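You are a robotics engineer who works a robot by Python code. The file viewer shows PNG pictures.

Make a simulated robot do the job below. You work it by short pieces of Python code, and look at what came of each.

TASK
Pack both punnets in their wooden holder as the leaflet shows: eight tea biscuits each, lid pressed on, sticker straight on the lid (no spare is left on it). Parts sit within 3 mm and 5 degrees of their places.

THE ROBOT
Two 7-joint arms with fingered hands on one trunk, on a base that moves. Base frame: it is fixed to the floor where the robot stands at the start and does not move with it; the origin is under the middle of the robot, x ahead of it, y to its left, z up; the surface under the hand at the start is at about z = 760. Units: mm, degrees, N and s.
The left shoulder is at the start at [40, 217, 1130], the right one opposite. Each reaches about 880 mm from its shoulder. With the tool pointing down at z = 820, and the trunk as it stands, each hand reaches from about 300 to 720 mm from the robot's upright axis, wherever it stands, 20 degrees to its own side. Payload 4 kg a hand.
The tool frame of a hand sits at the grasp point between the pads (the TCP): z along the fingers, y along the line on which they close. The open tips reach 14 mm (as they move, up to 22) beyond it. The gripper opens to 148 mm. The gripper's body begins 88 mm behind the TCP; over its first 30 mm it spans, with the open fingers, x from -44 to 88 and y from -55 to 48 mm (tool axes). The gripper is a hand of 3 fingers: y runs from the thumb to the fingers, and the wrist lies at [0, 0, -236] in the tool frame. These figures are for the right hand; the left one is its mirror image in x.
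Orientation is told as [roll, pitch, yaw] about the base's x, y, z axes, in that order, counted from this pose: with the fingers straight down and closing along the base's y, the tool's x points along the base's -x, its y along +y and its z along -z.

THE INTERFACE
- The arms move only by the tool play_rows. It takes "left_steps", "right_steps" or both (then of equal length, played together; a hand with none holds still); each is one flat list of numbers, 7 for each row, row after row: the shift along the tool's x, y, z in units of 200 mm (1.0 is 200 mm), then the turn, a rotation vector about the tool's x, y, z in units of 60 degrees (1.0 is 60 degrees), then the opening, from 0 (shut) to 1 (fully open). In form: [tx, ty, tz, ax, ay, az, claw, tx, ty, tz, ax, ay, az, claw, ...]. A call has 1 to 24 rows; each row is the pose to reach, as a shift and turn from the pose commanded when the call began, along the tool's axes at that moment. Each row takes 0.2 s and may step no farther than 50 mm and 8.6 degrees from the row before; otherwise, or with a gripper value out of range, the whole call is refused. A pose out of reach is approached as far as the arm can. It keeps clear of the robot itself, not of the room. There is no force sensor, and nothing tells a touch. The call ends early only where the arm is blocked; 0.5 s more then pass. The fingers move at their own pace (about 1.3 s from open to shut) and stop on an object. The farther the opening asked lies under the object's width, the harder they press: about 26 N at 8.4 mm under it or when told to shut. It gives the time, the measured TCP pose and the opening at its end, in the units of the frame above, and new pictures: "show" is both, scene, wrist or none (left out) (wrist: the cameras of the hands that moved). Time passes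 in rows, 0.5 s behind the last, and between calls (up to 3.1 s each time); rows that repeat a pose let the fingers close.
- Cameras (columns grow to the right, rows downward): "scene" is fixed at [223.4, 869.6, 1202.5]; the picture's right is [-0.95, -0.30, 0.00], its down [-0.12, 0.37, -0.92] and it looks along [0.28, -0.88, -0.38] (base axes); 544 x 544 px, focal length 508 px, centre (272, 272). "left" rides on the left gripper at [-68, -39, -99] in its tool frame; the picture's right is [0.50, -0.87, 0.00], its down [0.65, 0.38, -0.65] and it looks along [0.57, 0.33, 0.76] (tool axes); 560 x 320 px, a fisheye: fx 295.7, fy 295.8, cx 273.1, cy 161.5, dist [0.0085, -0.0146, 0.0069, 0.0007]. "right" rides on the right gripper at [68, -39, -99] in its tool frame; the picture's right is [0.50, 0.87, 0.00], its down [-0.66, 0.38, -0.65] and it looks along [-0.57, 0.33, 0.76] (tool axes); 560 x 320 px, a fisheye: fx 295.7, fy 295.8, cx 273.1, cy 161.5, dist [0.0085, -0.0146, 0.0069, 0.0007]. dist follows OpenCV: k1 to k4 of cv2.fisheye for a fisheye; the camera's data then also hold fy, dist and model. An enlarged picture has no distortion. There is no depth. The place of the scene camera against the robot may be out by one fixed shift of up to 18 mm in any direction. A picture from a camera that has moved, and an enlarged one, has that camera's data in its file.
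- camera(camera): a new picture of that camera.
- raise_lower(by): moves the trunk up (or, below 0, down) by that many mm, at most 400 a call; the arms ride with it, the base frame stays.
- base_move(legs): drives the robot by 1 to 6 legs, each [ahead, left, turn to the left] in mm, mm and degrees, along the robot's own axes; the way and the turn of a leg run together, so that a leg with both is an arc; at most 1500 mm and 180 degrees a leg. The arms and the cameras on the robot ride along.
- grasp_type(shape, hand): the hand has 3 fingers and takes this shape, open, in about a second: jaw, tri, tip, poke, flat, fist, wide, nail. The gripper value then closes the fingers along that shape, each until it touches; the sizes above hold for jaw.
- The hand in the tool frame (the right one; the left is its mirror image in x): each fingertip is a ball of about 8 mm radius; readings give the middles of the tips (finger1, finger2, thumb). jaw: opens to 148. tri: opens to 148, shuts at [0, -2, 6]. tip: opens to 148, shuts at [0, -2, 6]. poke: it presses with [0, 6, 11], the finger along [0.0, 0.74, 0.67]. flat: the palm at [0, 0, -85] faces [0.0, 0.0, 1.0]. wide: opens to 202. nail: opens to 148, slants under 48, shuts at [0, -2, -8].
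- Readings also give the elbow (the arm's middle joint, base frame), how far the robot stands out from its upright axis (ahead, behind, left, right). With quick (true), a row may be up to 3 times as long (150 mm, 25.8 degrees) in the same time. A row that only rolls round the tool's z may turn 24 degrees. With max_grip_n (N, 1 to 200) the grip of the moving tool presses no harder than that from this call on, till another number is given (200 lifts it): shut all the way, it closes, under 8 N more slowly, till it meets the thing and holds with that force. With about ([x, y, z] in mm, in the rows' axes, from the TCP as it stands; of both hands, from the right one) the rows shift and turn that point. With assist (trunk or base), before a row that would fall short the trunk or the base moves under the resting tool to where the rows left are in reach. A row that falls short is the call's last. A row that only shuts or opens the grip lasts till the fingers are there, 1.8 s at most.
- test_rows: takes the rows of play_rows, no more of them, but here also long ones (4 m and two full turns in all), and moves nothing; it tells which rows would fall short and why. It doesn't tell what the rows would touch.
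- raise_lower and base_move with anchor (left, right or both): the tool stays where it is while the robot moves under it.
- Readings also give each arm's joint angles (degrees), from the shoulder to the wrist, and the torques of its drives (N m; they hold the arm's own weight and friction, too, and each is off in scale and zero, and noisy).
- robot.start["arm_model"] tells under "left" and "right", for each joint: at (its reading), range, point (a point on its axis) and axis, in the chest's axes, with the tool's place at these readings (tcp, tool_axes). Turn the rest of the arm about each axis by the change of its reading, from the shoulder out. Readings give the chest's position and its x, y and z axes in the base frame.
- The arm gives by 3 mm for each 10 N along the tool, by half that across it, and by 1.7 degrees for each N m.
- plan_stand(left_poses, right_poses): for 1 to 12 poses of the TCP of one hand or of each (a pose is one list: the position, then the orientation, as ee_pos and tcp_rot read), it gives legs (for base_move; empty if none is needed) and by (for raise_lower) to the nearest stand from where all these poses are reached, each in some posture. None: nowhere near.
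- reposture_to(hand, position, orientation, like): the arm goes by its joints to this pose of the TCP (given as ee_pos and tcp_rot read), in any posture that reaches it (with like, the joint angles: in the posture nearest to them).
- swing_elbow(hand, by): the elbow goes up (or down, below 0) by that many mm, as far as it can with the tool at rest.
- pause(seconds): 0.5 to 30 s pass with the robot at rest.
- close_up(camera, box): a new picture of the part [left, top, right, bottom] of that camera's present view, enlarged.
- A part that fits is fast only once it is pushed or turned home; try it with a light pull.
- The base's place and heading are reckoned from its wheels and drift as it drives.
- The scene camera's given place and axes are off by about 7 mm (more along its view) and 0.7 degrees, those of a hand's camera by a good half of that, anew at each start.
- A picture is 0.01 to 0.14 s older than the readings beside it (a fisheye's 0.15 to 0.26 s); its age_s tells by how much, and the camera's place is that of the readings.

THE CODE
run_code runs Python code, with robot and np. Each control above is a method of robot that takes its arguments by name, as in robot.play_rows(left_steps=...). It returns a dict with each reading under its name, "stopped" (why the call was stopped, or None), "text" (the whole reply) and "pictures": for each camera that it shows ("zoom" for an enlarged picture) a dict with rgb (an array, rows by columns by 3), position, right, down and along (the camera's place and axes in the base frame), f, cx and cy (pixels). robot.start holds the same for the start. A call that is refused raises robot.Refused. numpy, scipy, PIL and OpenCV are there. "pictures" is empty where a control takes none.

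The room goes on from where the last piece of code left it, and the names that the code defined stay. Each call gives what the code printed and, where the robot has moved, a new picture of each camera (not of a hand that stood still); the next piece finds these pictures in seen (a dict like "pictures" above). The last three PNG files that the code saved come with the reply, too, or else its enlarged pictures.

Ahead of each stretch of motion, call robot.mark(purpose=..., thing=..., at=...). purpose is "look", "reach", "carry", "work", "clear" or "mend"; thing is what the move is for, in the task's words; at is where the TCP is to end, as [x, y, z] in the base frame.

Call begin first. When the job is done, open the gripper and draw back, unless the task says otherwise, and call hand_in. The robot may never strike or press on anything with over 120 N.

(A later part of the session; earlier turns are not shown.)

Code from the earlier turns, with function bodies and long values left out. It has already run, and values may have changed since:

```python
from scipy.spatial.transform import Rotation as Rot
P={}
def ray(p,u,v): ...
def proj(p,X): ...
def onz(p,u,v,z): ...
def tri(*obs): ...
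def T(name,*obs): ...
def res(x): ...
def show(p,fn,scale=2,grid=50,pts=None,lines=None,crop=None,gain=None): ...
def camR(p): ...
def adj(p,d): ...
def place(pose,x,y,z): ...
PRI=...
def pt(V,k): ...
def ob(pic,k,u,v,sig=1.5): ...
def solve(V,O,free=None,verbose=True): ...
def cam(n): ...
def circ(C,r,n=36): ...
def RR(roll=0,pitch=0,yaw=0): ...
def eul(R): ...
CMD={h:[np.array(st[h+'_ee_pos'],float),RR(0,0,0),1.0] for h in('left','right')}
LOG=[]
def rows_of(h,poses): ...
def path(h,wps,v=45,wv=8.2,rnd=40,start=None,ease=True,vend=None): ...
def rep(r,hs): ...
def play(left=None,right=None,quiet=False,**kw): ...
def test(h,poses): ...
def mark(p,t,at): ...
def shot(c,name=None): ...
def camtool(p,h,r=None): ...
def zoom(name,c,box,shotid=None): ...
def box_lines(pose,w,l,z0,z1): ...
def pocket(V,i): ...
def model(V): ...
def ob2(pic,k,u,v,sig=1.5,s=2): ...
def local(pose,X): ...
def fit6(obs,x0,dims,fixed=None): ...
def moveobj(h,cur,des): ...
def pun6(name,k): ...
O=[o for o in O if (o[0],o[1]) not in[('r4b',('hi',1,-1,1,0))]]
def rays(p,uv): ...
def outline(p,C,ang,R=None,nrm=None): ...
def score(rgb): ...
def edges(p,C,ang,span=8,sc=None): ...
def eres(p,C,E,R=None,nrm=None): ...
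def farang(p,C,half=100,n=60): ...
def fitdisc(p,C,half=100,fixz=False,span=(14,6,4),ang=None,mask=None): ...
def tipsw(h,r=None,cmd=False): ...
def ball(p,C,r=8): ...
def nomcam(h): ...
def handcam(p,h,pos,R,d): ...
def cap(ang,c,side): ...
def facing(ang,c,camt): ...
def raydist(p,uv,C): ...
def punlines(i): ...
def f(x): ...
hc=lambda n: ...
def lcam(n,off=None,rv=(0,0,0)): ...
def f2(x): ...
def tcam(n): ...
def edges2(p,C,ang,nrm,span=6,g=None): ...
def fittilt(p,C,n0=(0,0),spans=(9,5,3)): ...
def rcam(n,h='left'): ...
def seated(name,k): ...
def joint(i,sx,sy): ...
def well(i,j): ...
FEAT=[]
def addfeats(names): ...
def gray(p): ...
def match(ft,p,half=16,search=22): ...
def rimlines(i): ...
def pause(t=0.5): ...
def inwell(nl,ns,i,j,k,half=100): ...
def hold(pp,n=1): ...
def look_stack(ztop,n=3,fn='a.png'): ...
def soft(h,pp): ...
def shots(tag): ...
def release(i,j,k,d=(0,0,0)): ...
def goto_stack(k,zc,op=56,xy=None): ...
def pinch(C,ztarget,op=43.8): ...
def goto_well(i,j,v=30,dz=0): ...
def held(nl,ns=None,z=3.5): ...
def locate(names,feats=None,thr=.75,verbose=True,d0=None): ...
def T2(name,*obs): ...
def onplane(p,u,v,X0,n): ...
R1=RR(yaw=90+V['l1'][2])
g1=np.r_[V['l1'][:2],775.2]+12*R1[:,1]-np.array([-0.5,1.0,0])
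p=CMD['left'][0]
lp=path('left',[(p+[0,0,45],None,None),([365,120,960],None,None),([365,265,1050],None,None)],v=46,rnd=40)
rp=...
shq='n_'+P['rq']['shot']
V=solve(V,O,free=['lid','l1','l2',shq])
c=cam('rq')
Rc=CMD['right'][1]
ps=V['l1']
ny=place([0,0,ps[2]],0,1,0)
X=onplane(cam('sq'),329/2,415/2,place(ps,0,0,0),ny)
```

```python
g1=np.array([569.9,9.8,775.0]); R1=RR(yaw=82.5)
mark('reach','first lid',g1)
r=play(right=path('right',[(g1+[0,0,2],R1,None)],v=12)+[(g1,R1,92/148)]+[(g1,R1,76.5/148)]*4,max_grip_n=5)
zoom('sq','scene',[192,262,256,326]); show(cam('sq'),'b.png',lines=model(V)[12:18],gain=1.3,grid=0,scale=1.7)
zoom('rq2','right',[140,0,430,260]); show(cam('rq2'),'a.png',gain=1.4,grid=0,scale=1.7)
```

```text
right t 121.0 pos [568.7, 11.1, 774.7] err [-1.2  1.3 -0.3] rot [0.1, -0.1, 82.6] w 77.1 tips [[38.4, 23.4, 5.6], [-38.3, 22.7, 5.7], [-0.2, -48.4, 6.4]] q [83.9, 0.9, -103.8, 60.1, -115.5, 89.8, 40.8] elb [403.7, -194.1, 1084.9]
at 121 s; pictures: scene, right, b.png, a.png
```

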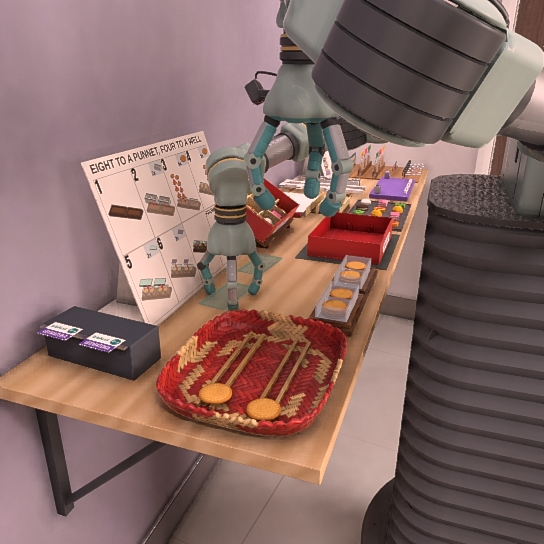

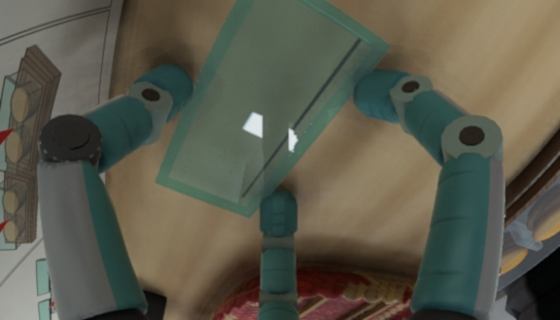

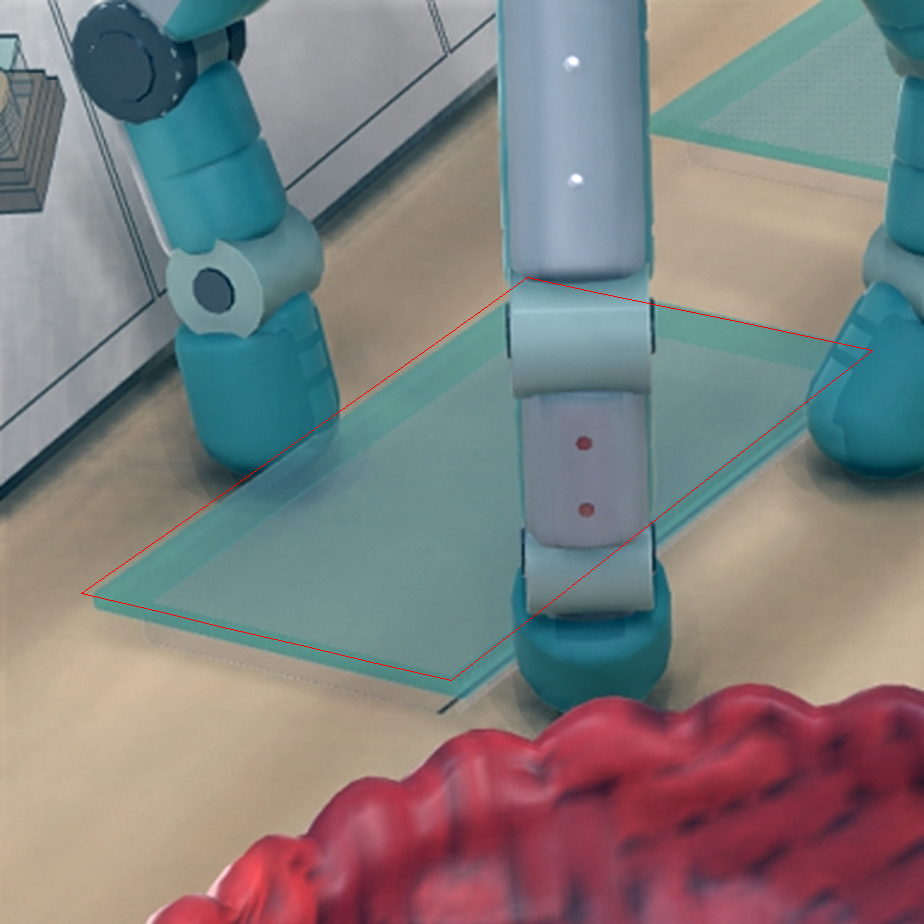

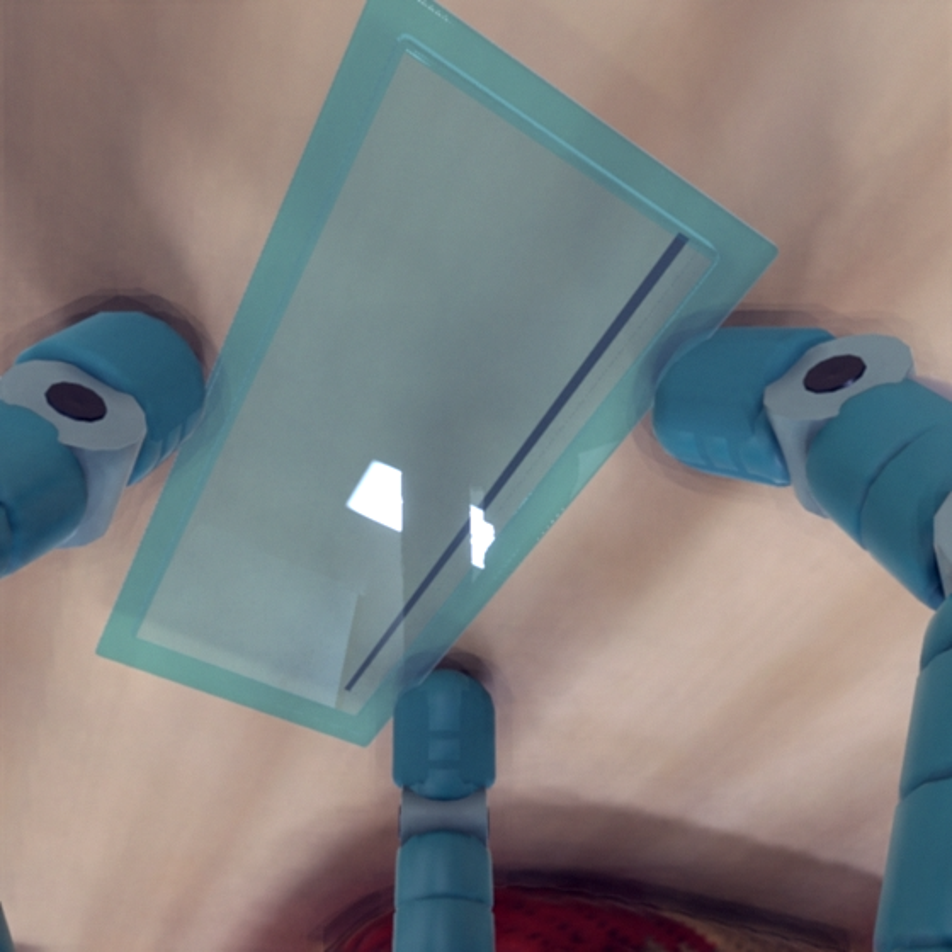

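```python
print(len(FEAT), set(f[3] for f in FEAT))
zoom('rz0','right',[0,0,560,320]); 
show(cam('rz0'),'a.png',scale=1,grid=0)
zoom('sz0','scene',[140,200,320,380])
show(cam('sz0'),'b.png',scale=2,grid=0)
```

```text
49 {'l9e', 'l5c', 'lib', 'lid_', 'lmf', 'l9f', 'lic', 'lme', 'l5b'}
at 121 s; pictures: a.png, b.png
```

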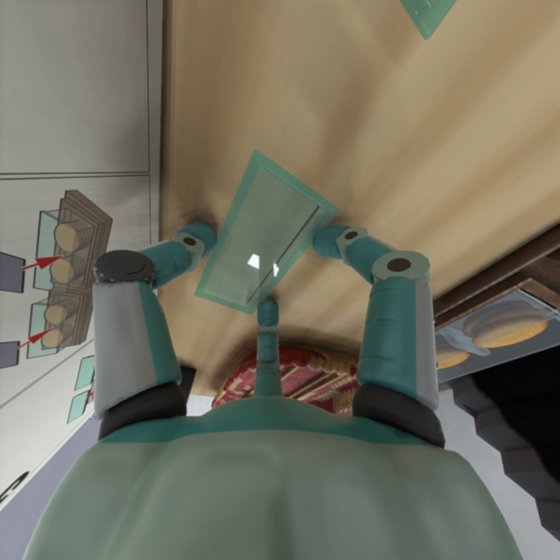

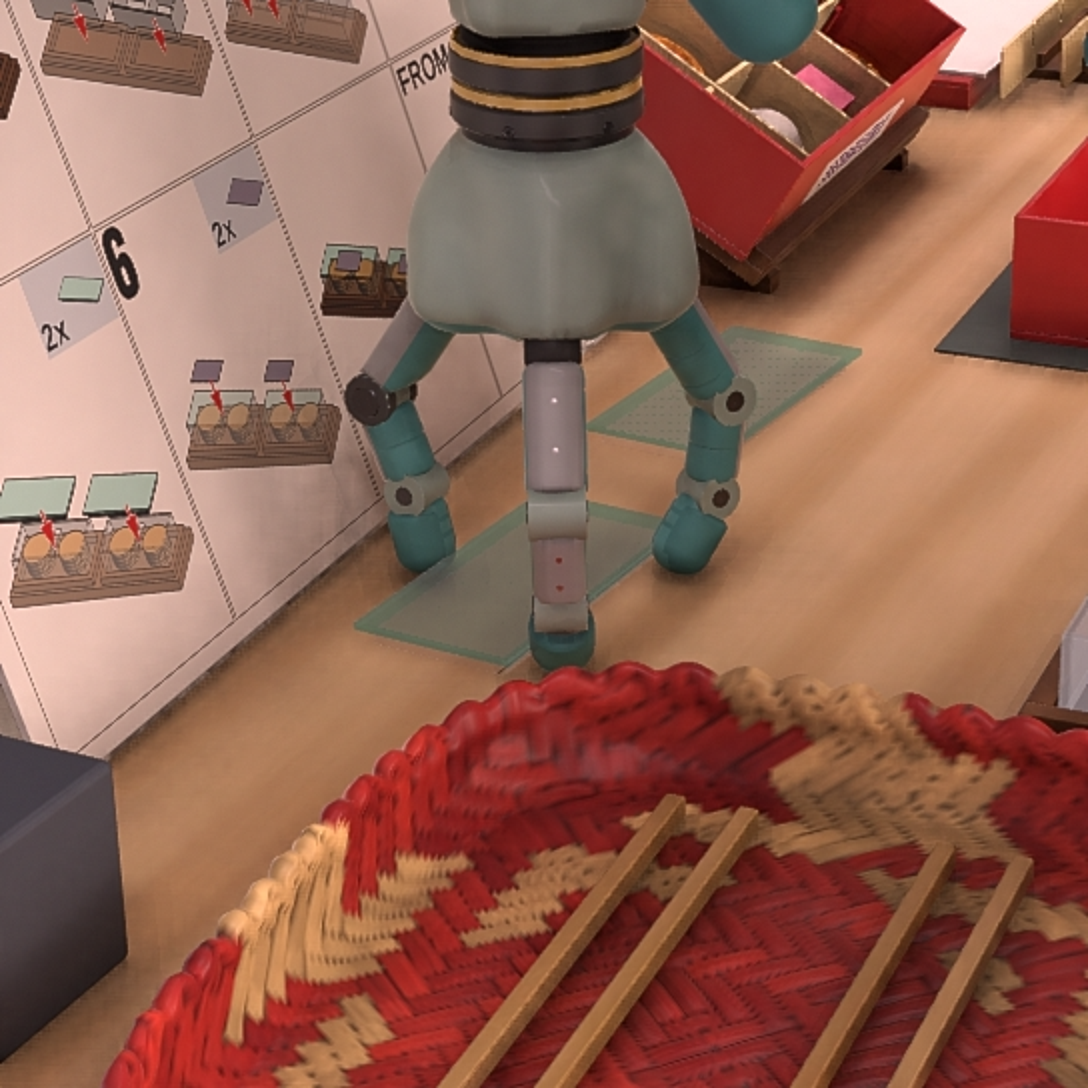

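```python
mark('carry','lid 1 onto the first punnet',[344.8,8.6,815])
p0,Rc,w=CMD['right']
pp=[(p0+[0,0,z],Rc,w) for z in (2,6,14,26,42,56,62,63.5,63.5)]
play(right=pp)
zoom('rz1','right',[170,40,390,260]); show(cam('rz1'),'a.png',scale=2,grid=0)
zoom('sz1','scene',[170,200,320,350]); show(cam('sz1'),'b.png',scale=2,grid=0)
```

```text
right t 123.0 pos [569.0, 10.3, 838.8] err [-0.9  0.5  0.3] rot [0.1, -0.2, 82.6] w 76.8 tips [[38.4, 23.4, 5.6], [-38.3, 22.7, 5.7], [-0.2, -48.4, 6.4]] q [90.4, 2.2, -102.7, 63.9, -113.1, 94.7, 40.1] elb [404.8, -202.3, 1126.7]
at 123 s; pictures: scene, right, a.png, b.png
```

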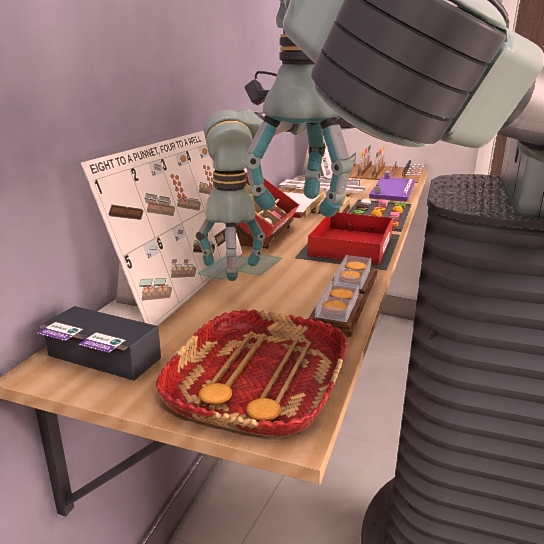

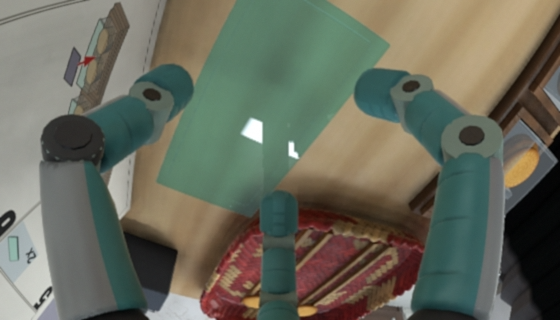

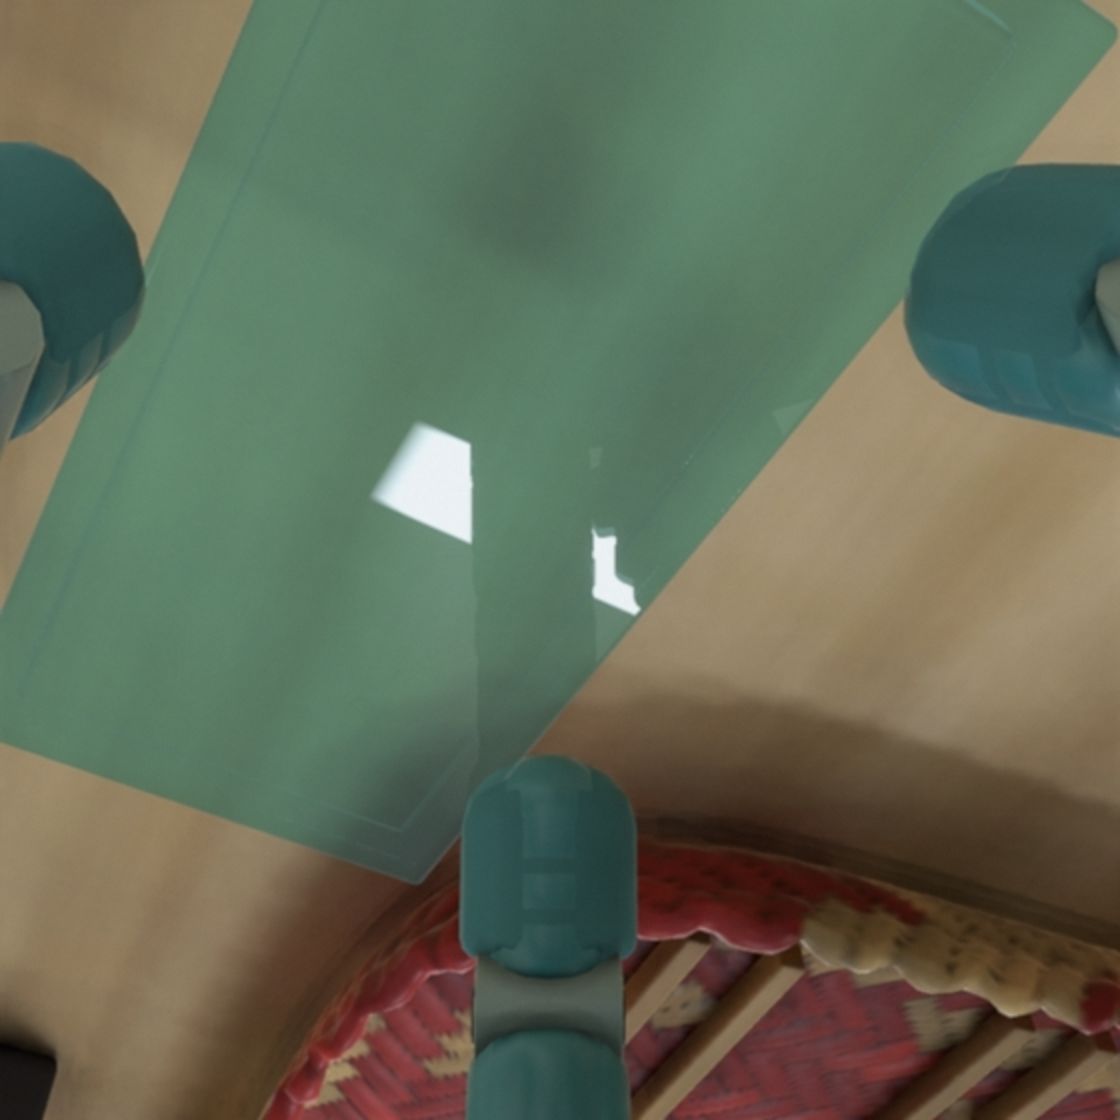

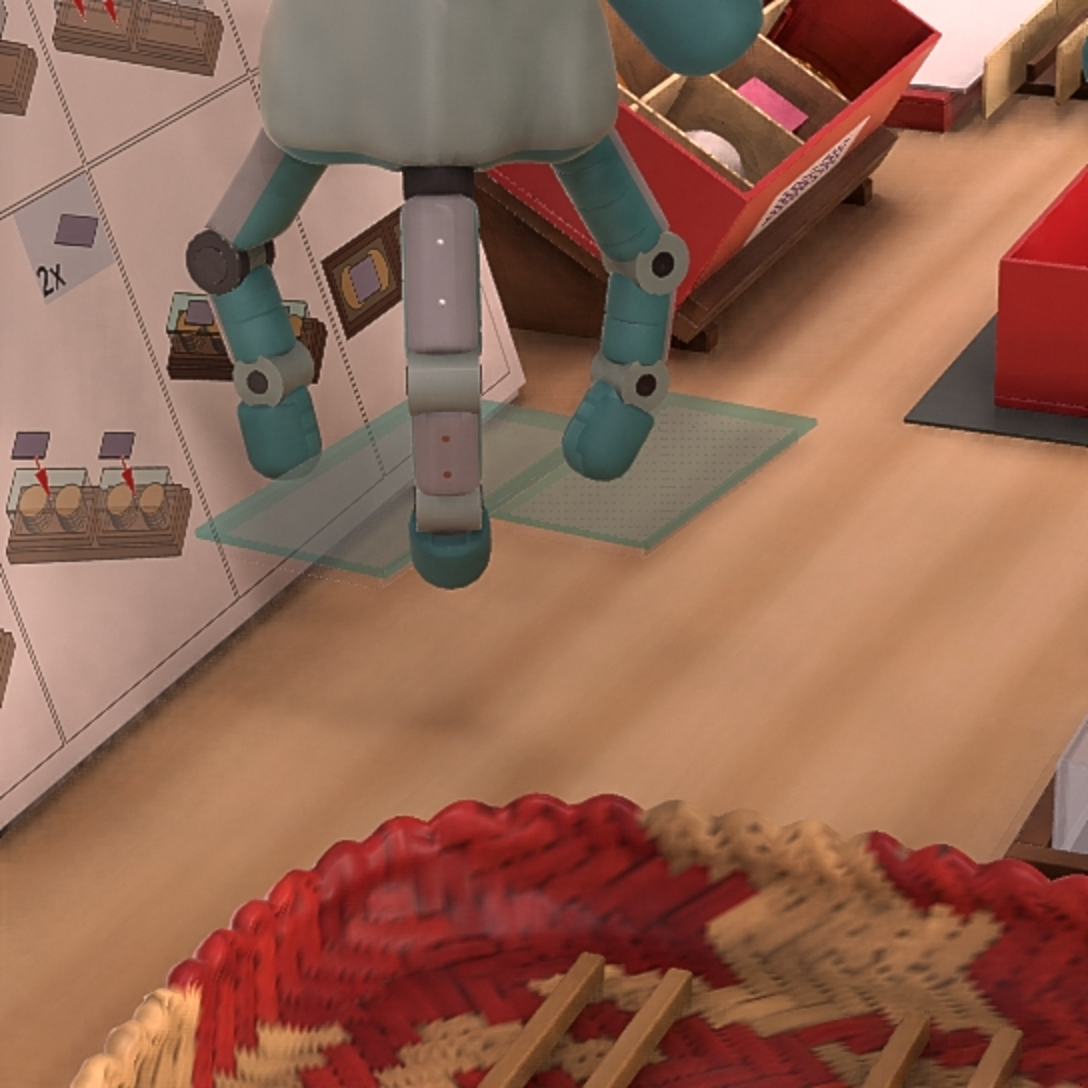

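```python
zoom('rz2','right',[125,0,425,200]); show(cam('rz2'),'a.png',scale=2,grid=0)
zoom('sz2','scene',[190,230,280,300]); show(cam('sz2'),'b.png',scale=2,grid=0)
```

```text
at 123 s; pictures: a.png, b.png
```

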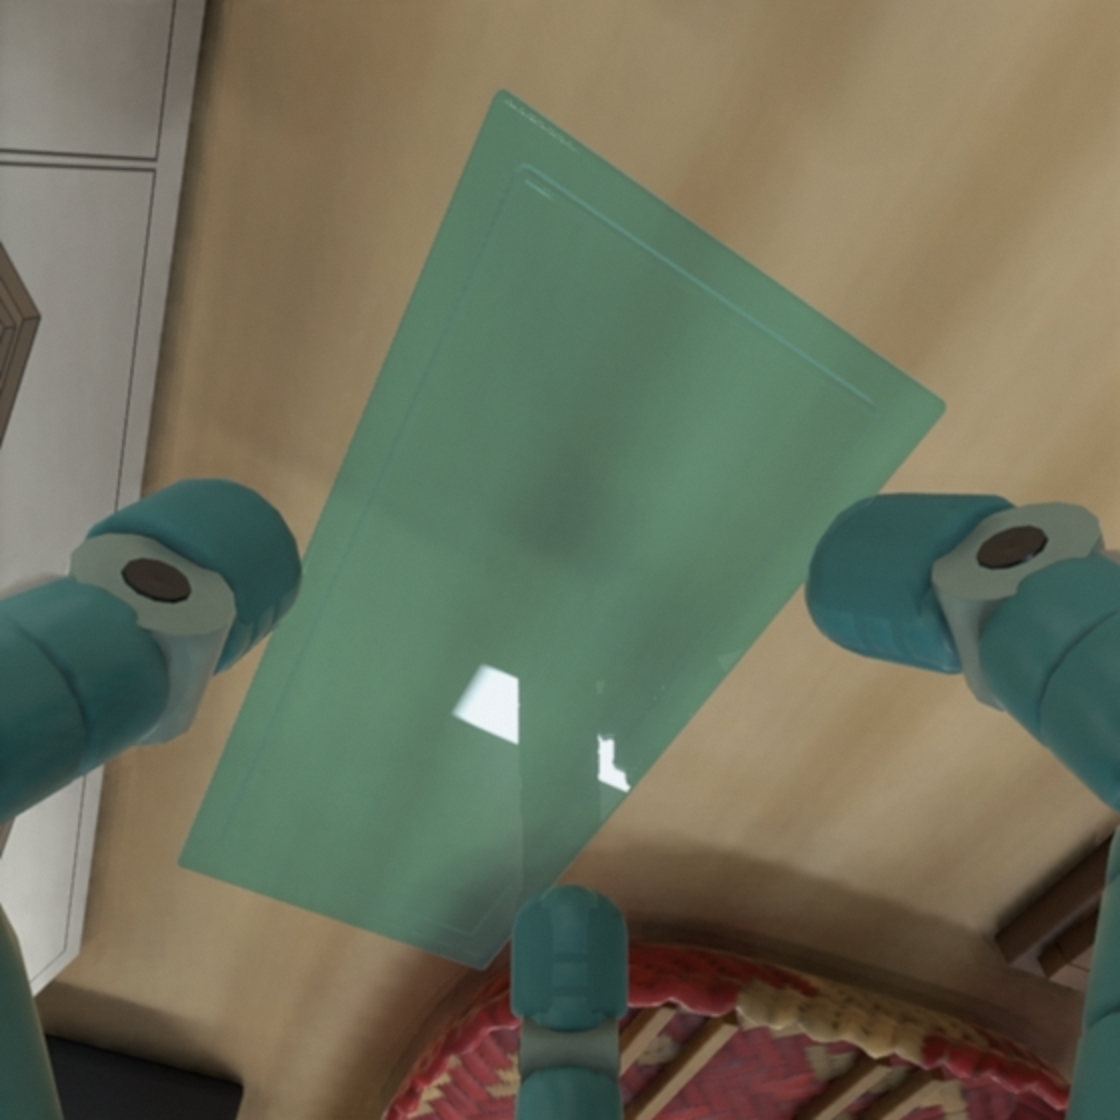

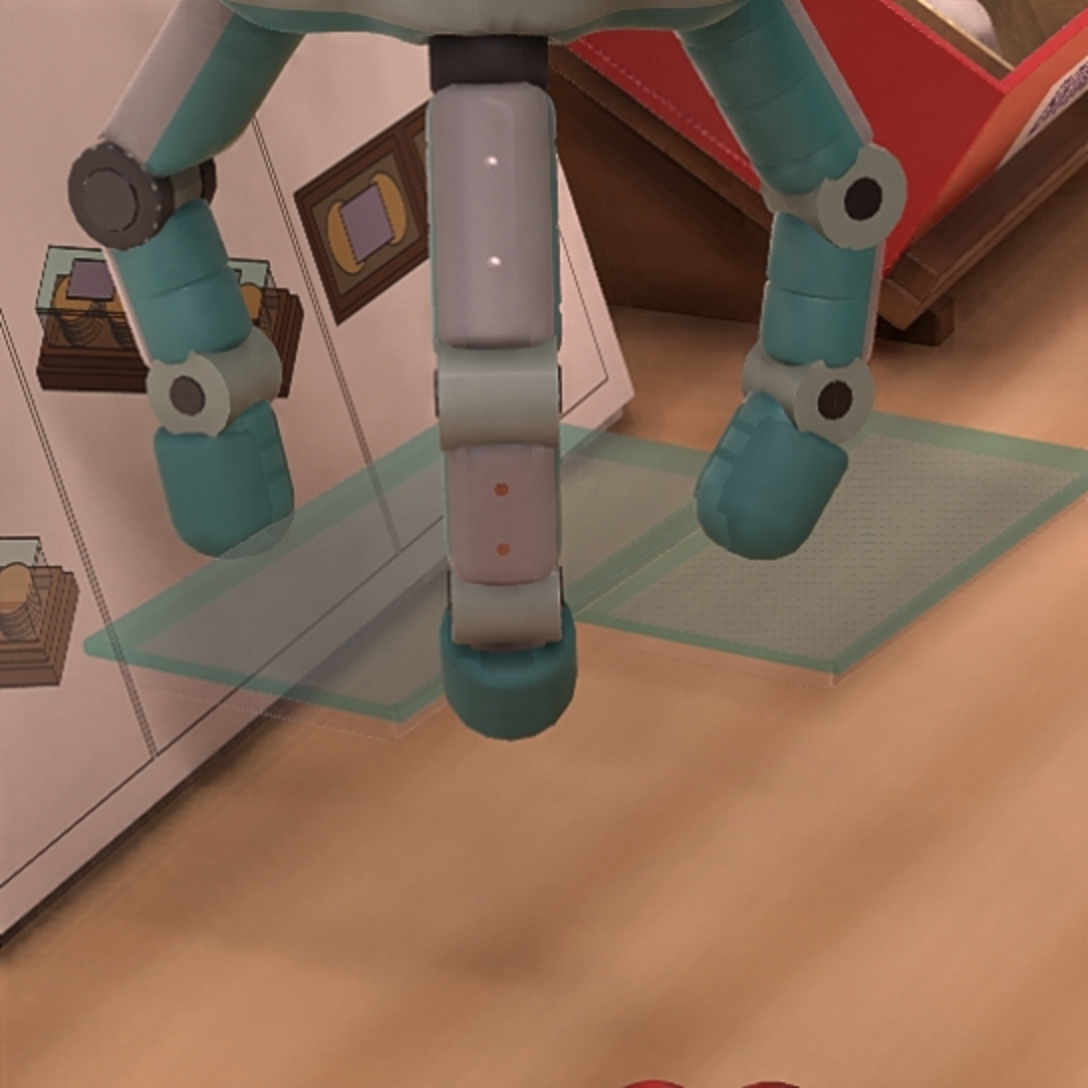

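```python
LD3=[56.81,117.04,0]
ob_=[('rz2',(1,-1,0),502,88),('rz2',(-1,-1,0),946,406),('rz2',(1,1,0),178,863),('rz2',(-1,1,0),485,970)]
os_=[('sz2',(1,1,0),84,640),('sz2',(-1,1,0),399,709)]
x0=[580,9.5,831,0,0,-7.5]
a=fit6(ob_,x0,LD3); b=fit6(ob_+os_,x0,LD3)
p=cam('rz2'); print('cam pos',p['position'],'in tool',CMD['right'][1].T@(p['position']-CMD['right'][0]))
for n,k,u,v in os_: print(onz(cam(n),u/2,v/2,831.2))
print(place([580.2,9.5,-7.5],28.4,58.5,0),place([580.2,9.5,-7.5],-28.4,58.5,0))
```

```text
[580.9    7.28 829.54   0.21  -0.09  -7.4 ] [-0.1  0.4  0.5 -0.6  0.5  0.2 -1.5 -0. ]
[580.85   7.31 829.41   0.03  -0.41  -7.38] [-0.   0.8  0.4 -0.6  0.9 -0.  -1.2 -1.  -0.6 -0.2  0.2 -0.7]
cam pos [598.32 -60.78 935.19] in tool [ 66.26 -37.39 -96.69]
[614.59  65.1  831.2 ]
[558.18  73.67 831.2 ]
[615.99  63.79   0.  ] [559.68  71.21   0.  ]
at 123 s; pictures: none, as the robot has not moved
```

```python
cur=[580.6,8.3,830.2,0,0,-7.4]; des=[356.78,8.34,814.5,0,0,-1.18]
tp_,Rt_=moveobj('right',cur,des); print(tp_,eul(Rt_))
pp=soft('right',path('right',[(tp_+[30,0,16],Rt_,None),(tp_,Rt_,None)],v=40,rnd=25))
mark('carry','lid 1 onto the first punnet',tp_)
play(right=pp)
zoom('rz3','right',[125,0,425,200]); show(cam('rz3'),'a.png',scale=2,grid=0)
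zoom('sz3','scene',[300,255,380,335]); show(cam('sz3'),'b.png',scale=2,grid=0)
```

```text
[345.98   8.67 822.8 ] [ 0.    0.   88.72]
right t 125.2 pos [344.5, 10.5, 822.9] err [-1.48  1.83  0.1 ] rot [0.2, -0.1, 88.6] w 76.8 tips [[38.4, 23.4, 5.6], [-38.3, 22.7, 5.7], [-0.2, -48.4, 6.4]] q [87.2, 8.9, -101.6, 117.4, -127.6, 97.5, 81.1] elb [403.9, -241.7, 1108.6]
at 125 s; pictures: scene, right, a.png, b.png
```

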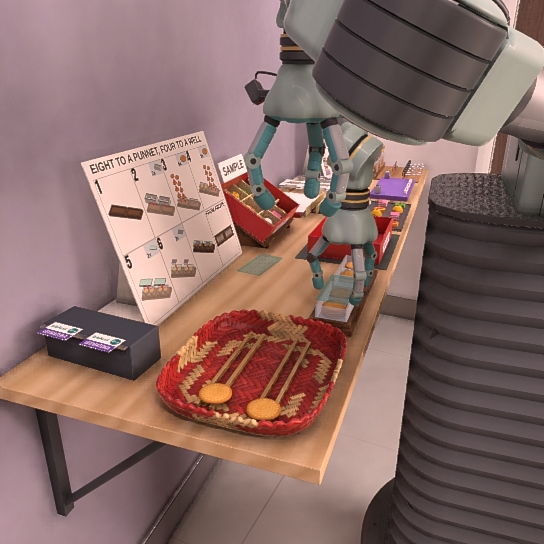

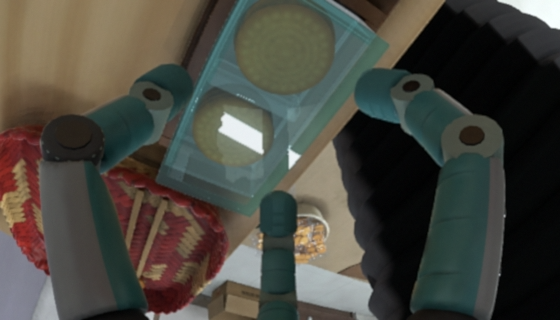

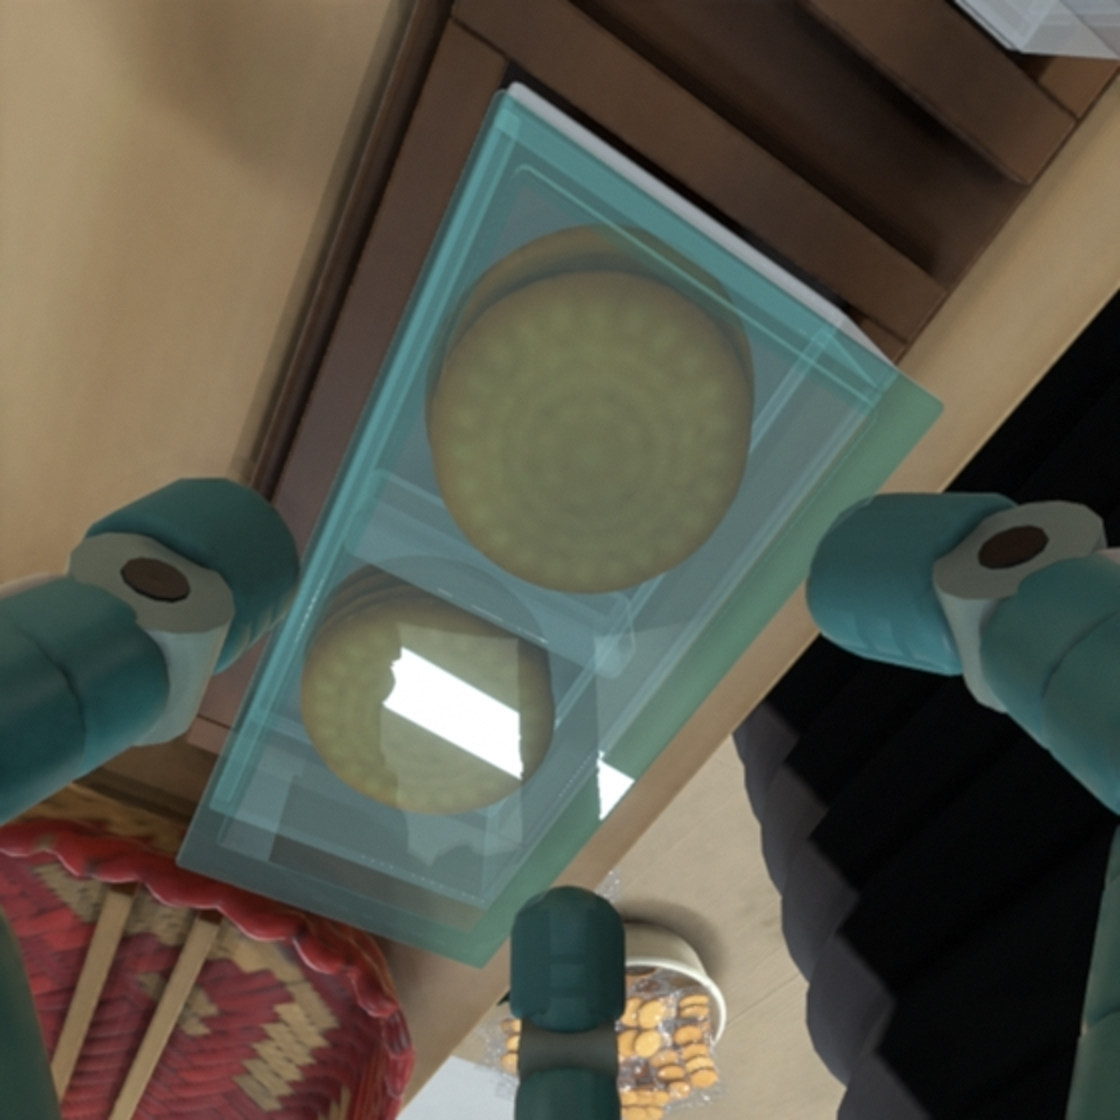

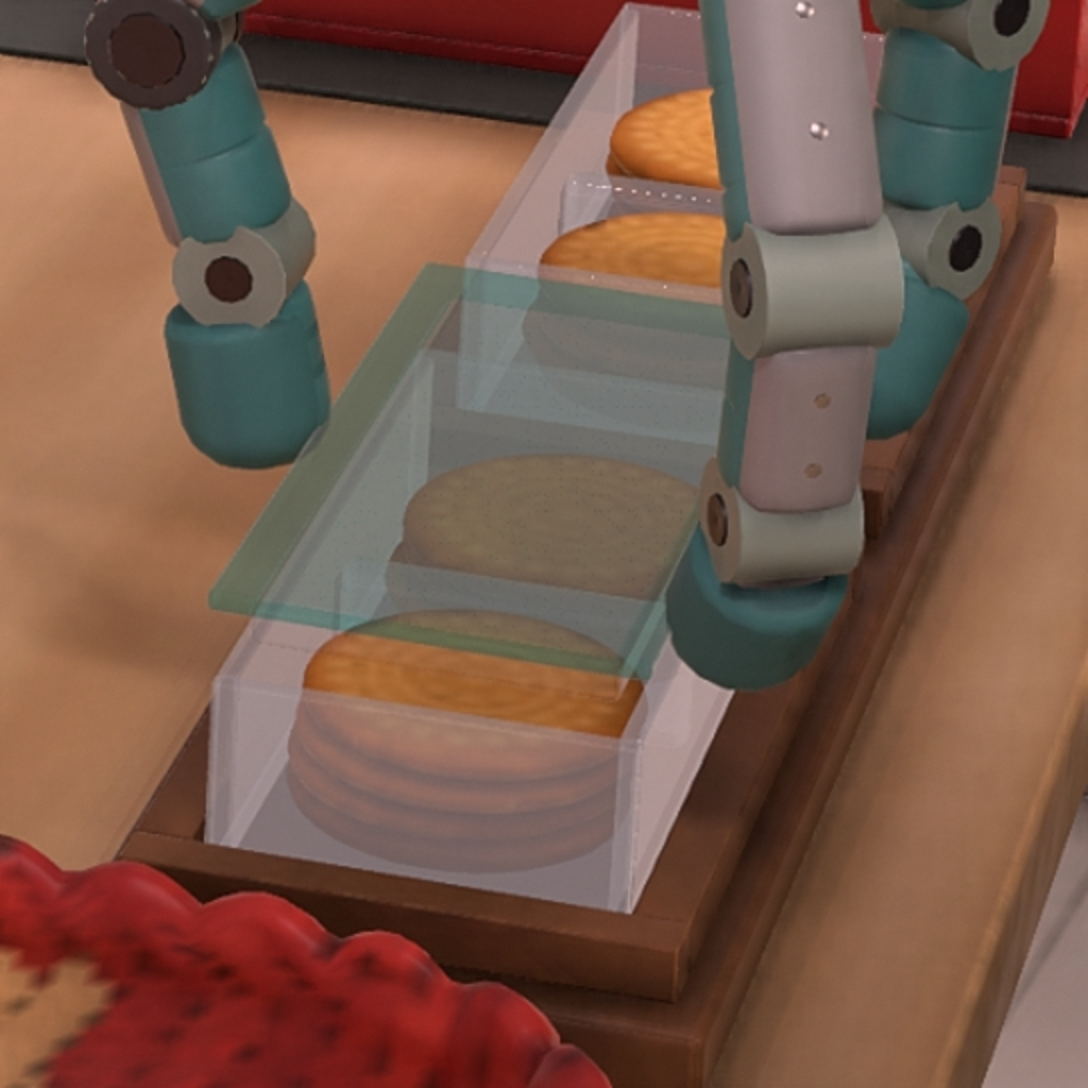

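```python
def lidlines(x):
    R=Rot.from_euler('xyz',x[3:],degrees=True); c=[(1,1),(-1,1),(-1,-1),(1,-1),(1,1)]
    return [[np.array(x[:3])+R.apply([a*w/2,b*l/2,z]) for a,b in c] for w,l,z in((56.81,117.04,0),(48.3,108.5,-7.8))]
zoom('rz3a','right',[230,0,400,90]); show(cam('rz3a'),'a.png',scale=2,grid=0)
zoom('rz3b','right',[150,130,290,230]); show(cam('rz3b'),'b.png',scale=2,grid=0)
show(cam('rz3'),'c.png',scale=2,grid=0,lines=rimlines(1)+model(V)[-4:])
```

```text
at 125 s; pictures: a.png, b.png, c.png
```

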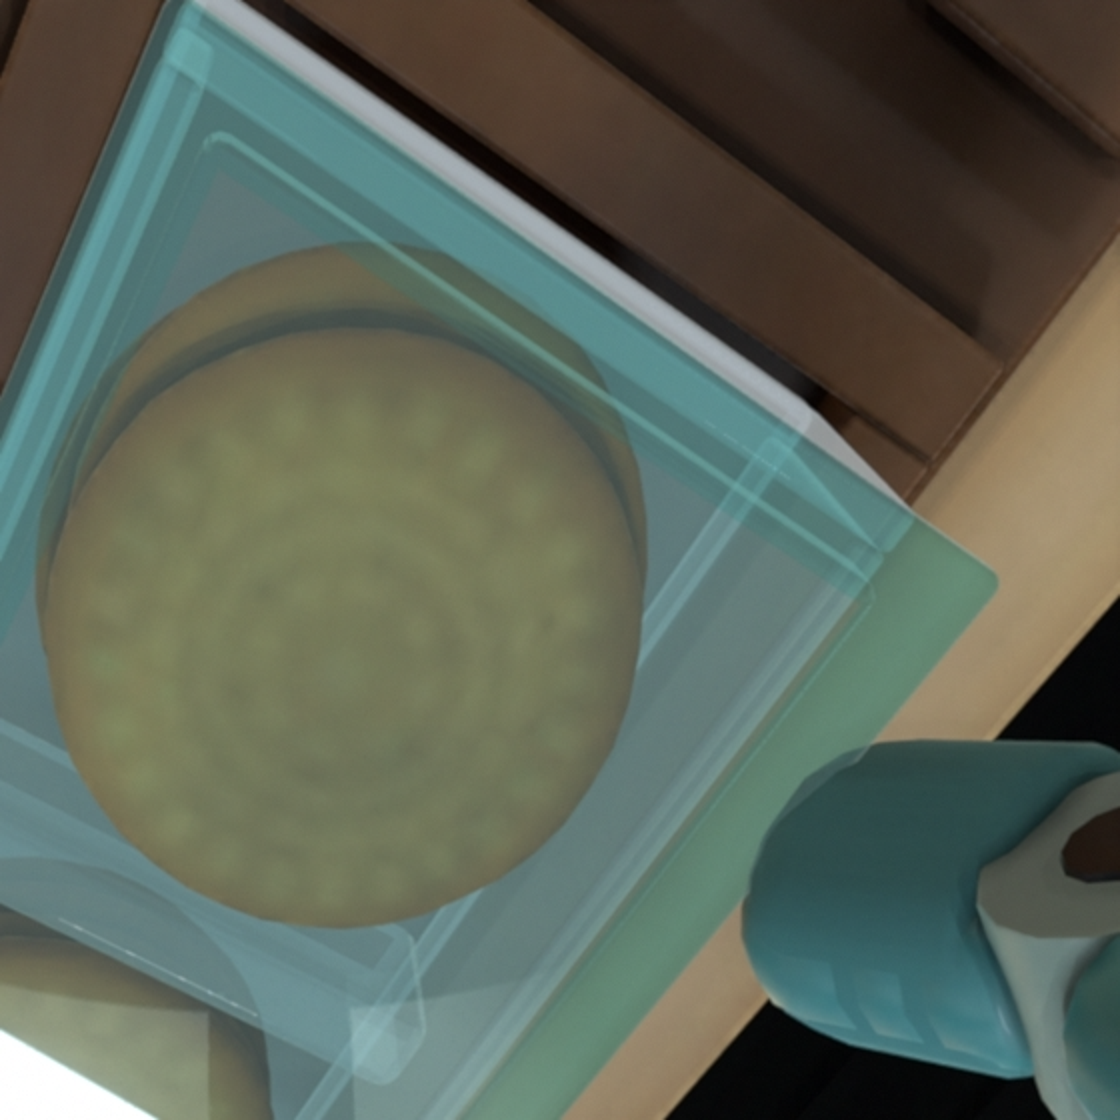

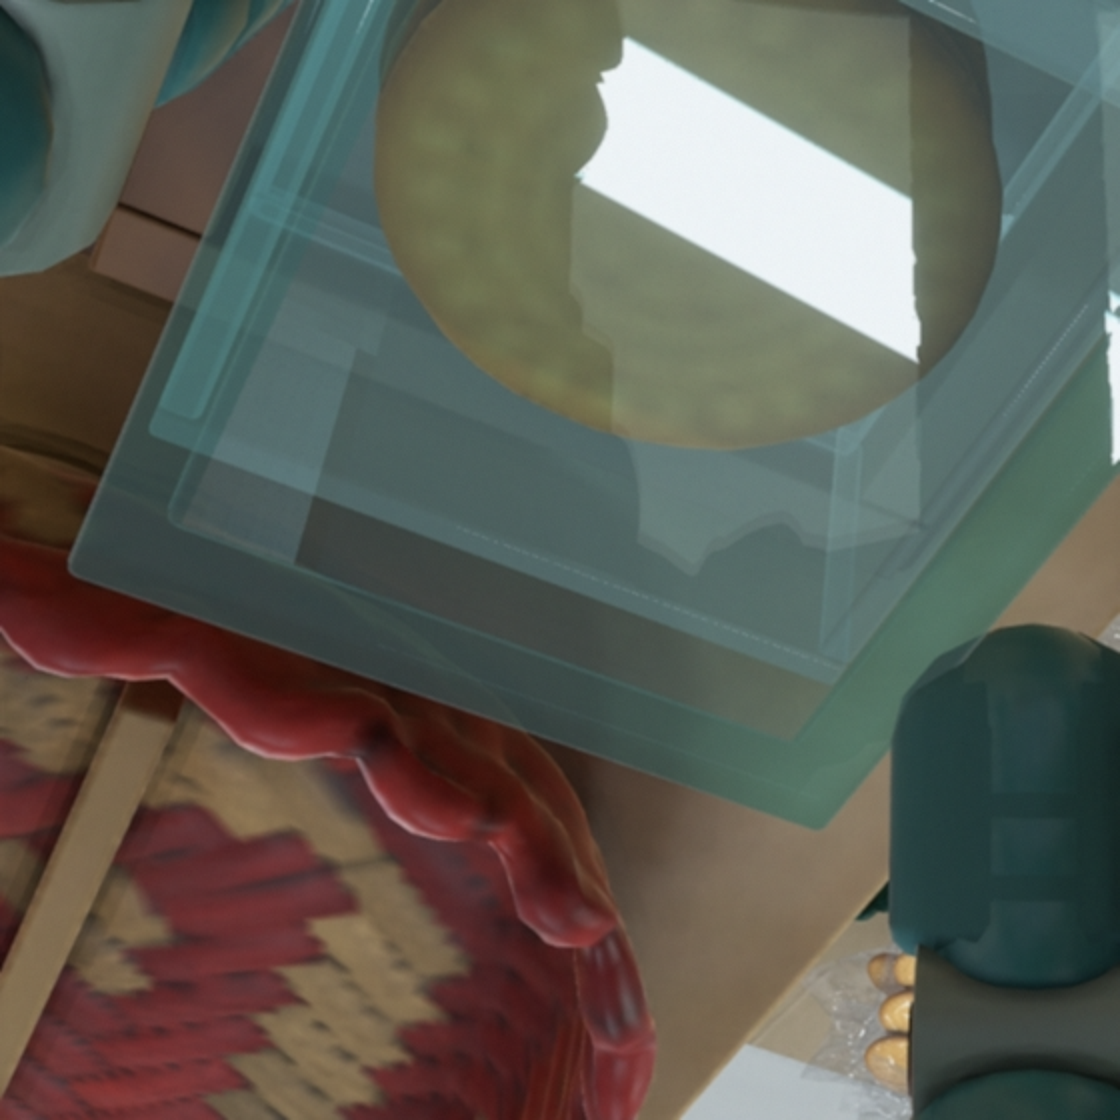

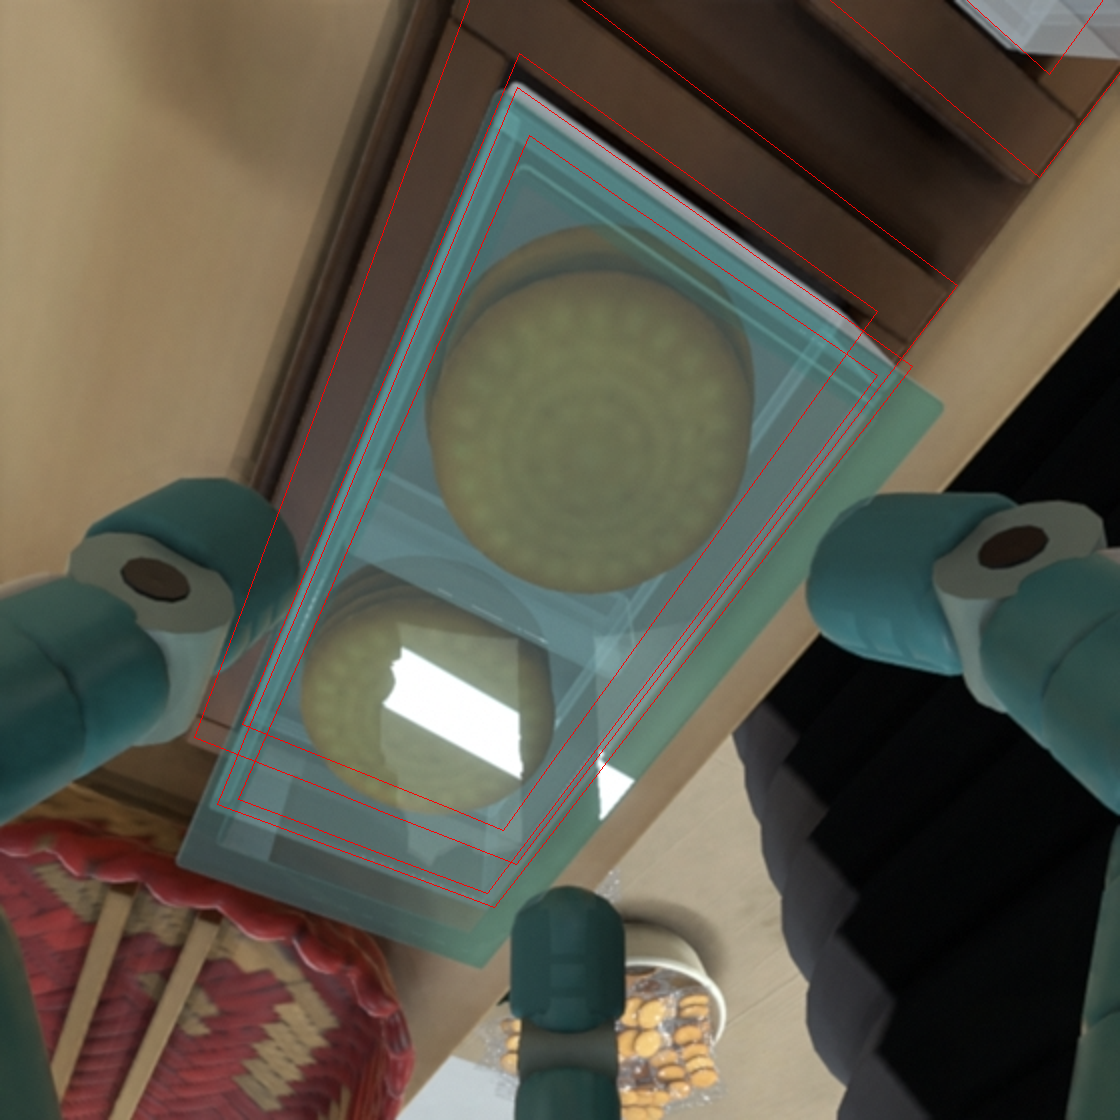

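```python
def lidpt(name,sx,sy,plug=0):
    def f(V):
        x=V[name]; w,l,z=(V['lid'][0],V['lid'][1],0) if not plug else (V['plug'][0],V['plug'][1],-V['plug'][2])
        return x[:3]+Rot.from_euler('xyz',x[3:],degrees=True).apply([sx*w/2,sy*l/2,z])
    return ('fn',f,name,(sx,sy,plug))
V['plug']=np.array([48.3,108.5,5.]); PRI['plug']=(V['plug'].copy(),np.array([1,1,3.]))
V['L1']=np.array([356.8,8.3,814.5,0,0,-1.2])
nO=len(O); sh=P['rz3']['shot']; print(sh,P['rz3a']['shot'],P['rz3b']['shot'])
for n,k,u,v in [('rz3a',seated('w1',(-1,-1,1)),914,514),('rz3a',seated('w1',(-1,-1,0)),812,411),('rz3a',lidpt('L1',-1,-1),1001,581),
 ('rz3b',seated('w1',(1,1,1)),147,431),('rz3b',seated('w1',(-1,1,1)),836,687),('rz3b',lidpt('L1',1,1),67,574),('rz3b',lidpt('L1',-1,1),822,831),
 ('rz3',seated('w1',(1,-1,0)),513,80),('rz3',lidpt('L1',1,-1),501,88),('rz3b',joint(1,1,1),118,205),('rz3b',('ho',1,1,1,1),88,269),('rz3',joint(1,1,-1),450,20),('rz3a',('ho',1,-1,-1,1),1003,372),('rz3a',joint(1,-1,-1),929,466),
 ('rz3',('ho',-1,-1,1,1),1026,186),('rz3',joint(-1,-1,1),1078,121),
 ('sz3',seated('w1',(1,1,1)),215,679),('sz3',seated('w1',(-1,1,1)),642,741),('sz3',lidpt('L1',1,1),209,597),('sz3',lidpt('L1',-1,1),640,666),('sz3',lidpt('L1',1,-1),427,263)]:
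    ob2(n,k,u,v)
PRI['n_'+sh]=(np.zeros(6),np.array([2.5,2.5,2.5,.3,.3,.3]))
W=solve(V,O[nO:],free=['n_'+sh,'L1'])
PRI['w1']=(V['w1'].copy(),np.array([.7,.7,.1,.01,.01,.4]))
W=solve(V,O[nO:],free=['n_'+sh,'L1','w1'])
```

```text
tr125.2 tr125.2 tr125.2
cost 22.788274883028897 21
L1 [356.74   8.66 815.08   0.04  -0.32  -1.58] +- [0.18 0.2  0.25 0.25 0.4  0.14]
n_tr125.2 [ 0.95 -0.28  0.27  0.22  0.2   0.03] +- [0.55 0.56 0.2  0.2  0.17 0.1 ]
  big ('rz3b', ('fn', <function seated.<locals>.f at 0x7f5fca659b20>, 'w1', (1, 1, 1))) [-0.78  3.17]
  big ('sz3', ('fn', <function seated.<locals>.f at 0x7f5fca65ac00>, 'w1', (-1, 1, 1))) [-1.15  3.5 ]
  big ('sz3', ('fn', <function lidpt.<locals>.f at 0x7f5fca65a980>, 'L1', (1, 1, 0))) [ 0.37 -3.41]
cost 21.80924787802583 21
w1 [356.82   8.14 771.32  -0.    -0.    -1.11] +- [0.15 0.18 0.1  0.01 0.01 0.13]
L1 [356.73   8.54 815.03   0.08  -0.35  -1.57] +- [0.18 0.22 0.25 0.25 0.4  0.14]
n_tr125.2 [ 1.13 -0.53  0.25  0.16  0.16 -0.01] +- [0.57 0.57 0.2  0.2  0.18 0.11]
  big ('rz3a', ('fn', <function seated.<locals>.f at 0x7f5fca658900>, 'w1', (-1, -1, 1))) [3.19 0.28]
  big ('rz3a', ('fn', <function seated.<locals>.f at 0x7f5fca658cc0>, 'w1', (-1, -1, 0))) [-0.74 -3.29]
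  big ('sz3', ('fn', <function seated.<locals>.f at 0x7f5fca65ac00>, 'w1', (-1, 1, 1))) [-0.89  3.13]
  big ('sz3', ('fn', <function lidpt.<locals>.f at 0x7f5fca65a980>, 'L1', (1, 1, 0))) [ 0.53 -3.61]
  big ('sz3', ('fn', <function lidpt.<locals>.f at 0x7f5fca65ae80>, 'L1', (-1, 1, 0))) [ 3.11 -2.13]
at 125 s; pictures: none, as the robot has not moved
```

```python
V=W
cur=V['L1'].copy(); cur[3:5]*=0.5
des=[356.82,8.2,804.9,0,0,-1.15]
tp_,Rt_=moveobj('right',cur,des); print(tp_,eul(Rt_))
w=CMD['right'][2]
pp=[(tp_+[0,0,z],Rt_,w) for z in (8.5,6.5,4.5,2.5,1,0,0)]
mark('carry','lid 1 onto the first punnet',tp_)
play(right=pp)
zoom('rz4','right',[125,0,425,200]); show(cam('rz4'),'a.png',scale=2,grid=0)
zoom('sz4','scene',[300,255,380,335]); show(cam('sz4'),'b.png',scale=2,grid=0)
```

```text
[346.09   8.26 812.7 ] [ 0.17  0.04 89.14]
right t 126.9 pos [345.6, 10.9, 813.2] err [-0.49  2.64  0.5 ] rot [0.2, -0.2, 89.1] w 76.8 tips [[38.4, 23.4, 5.6], [-38.3, 22.7, 5.7], [-0.2, -48.4, 6.4]] q [86.2, 9.0, -102.5, 117.0, -128.6, 96.7, 80.8] elb [401.8, -245.8, 1101.5]
at 127 s; pictures: scene, right, a.png, b.png
```

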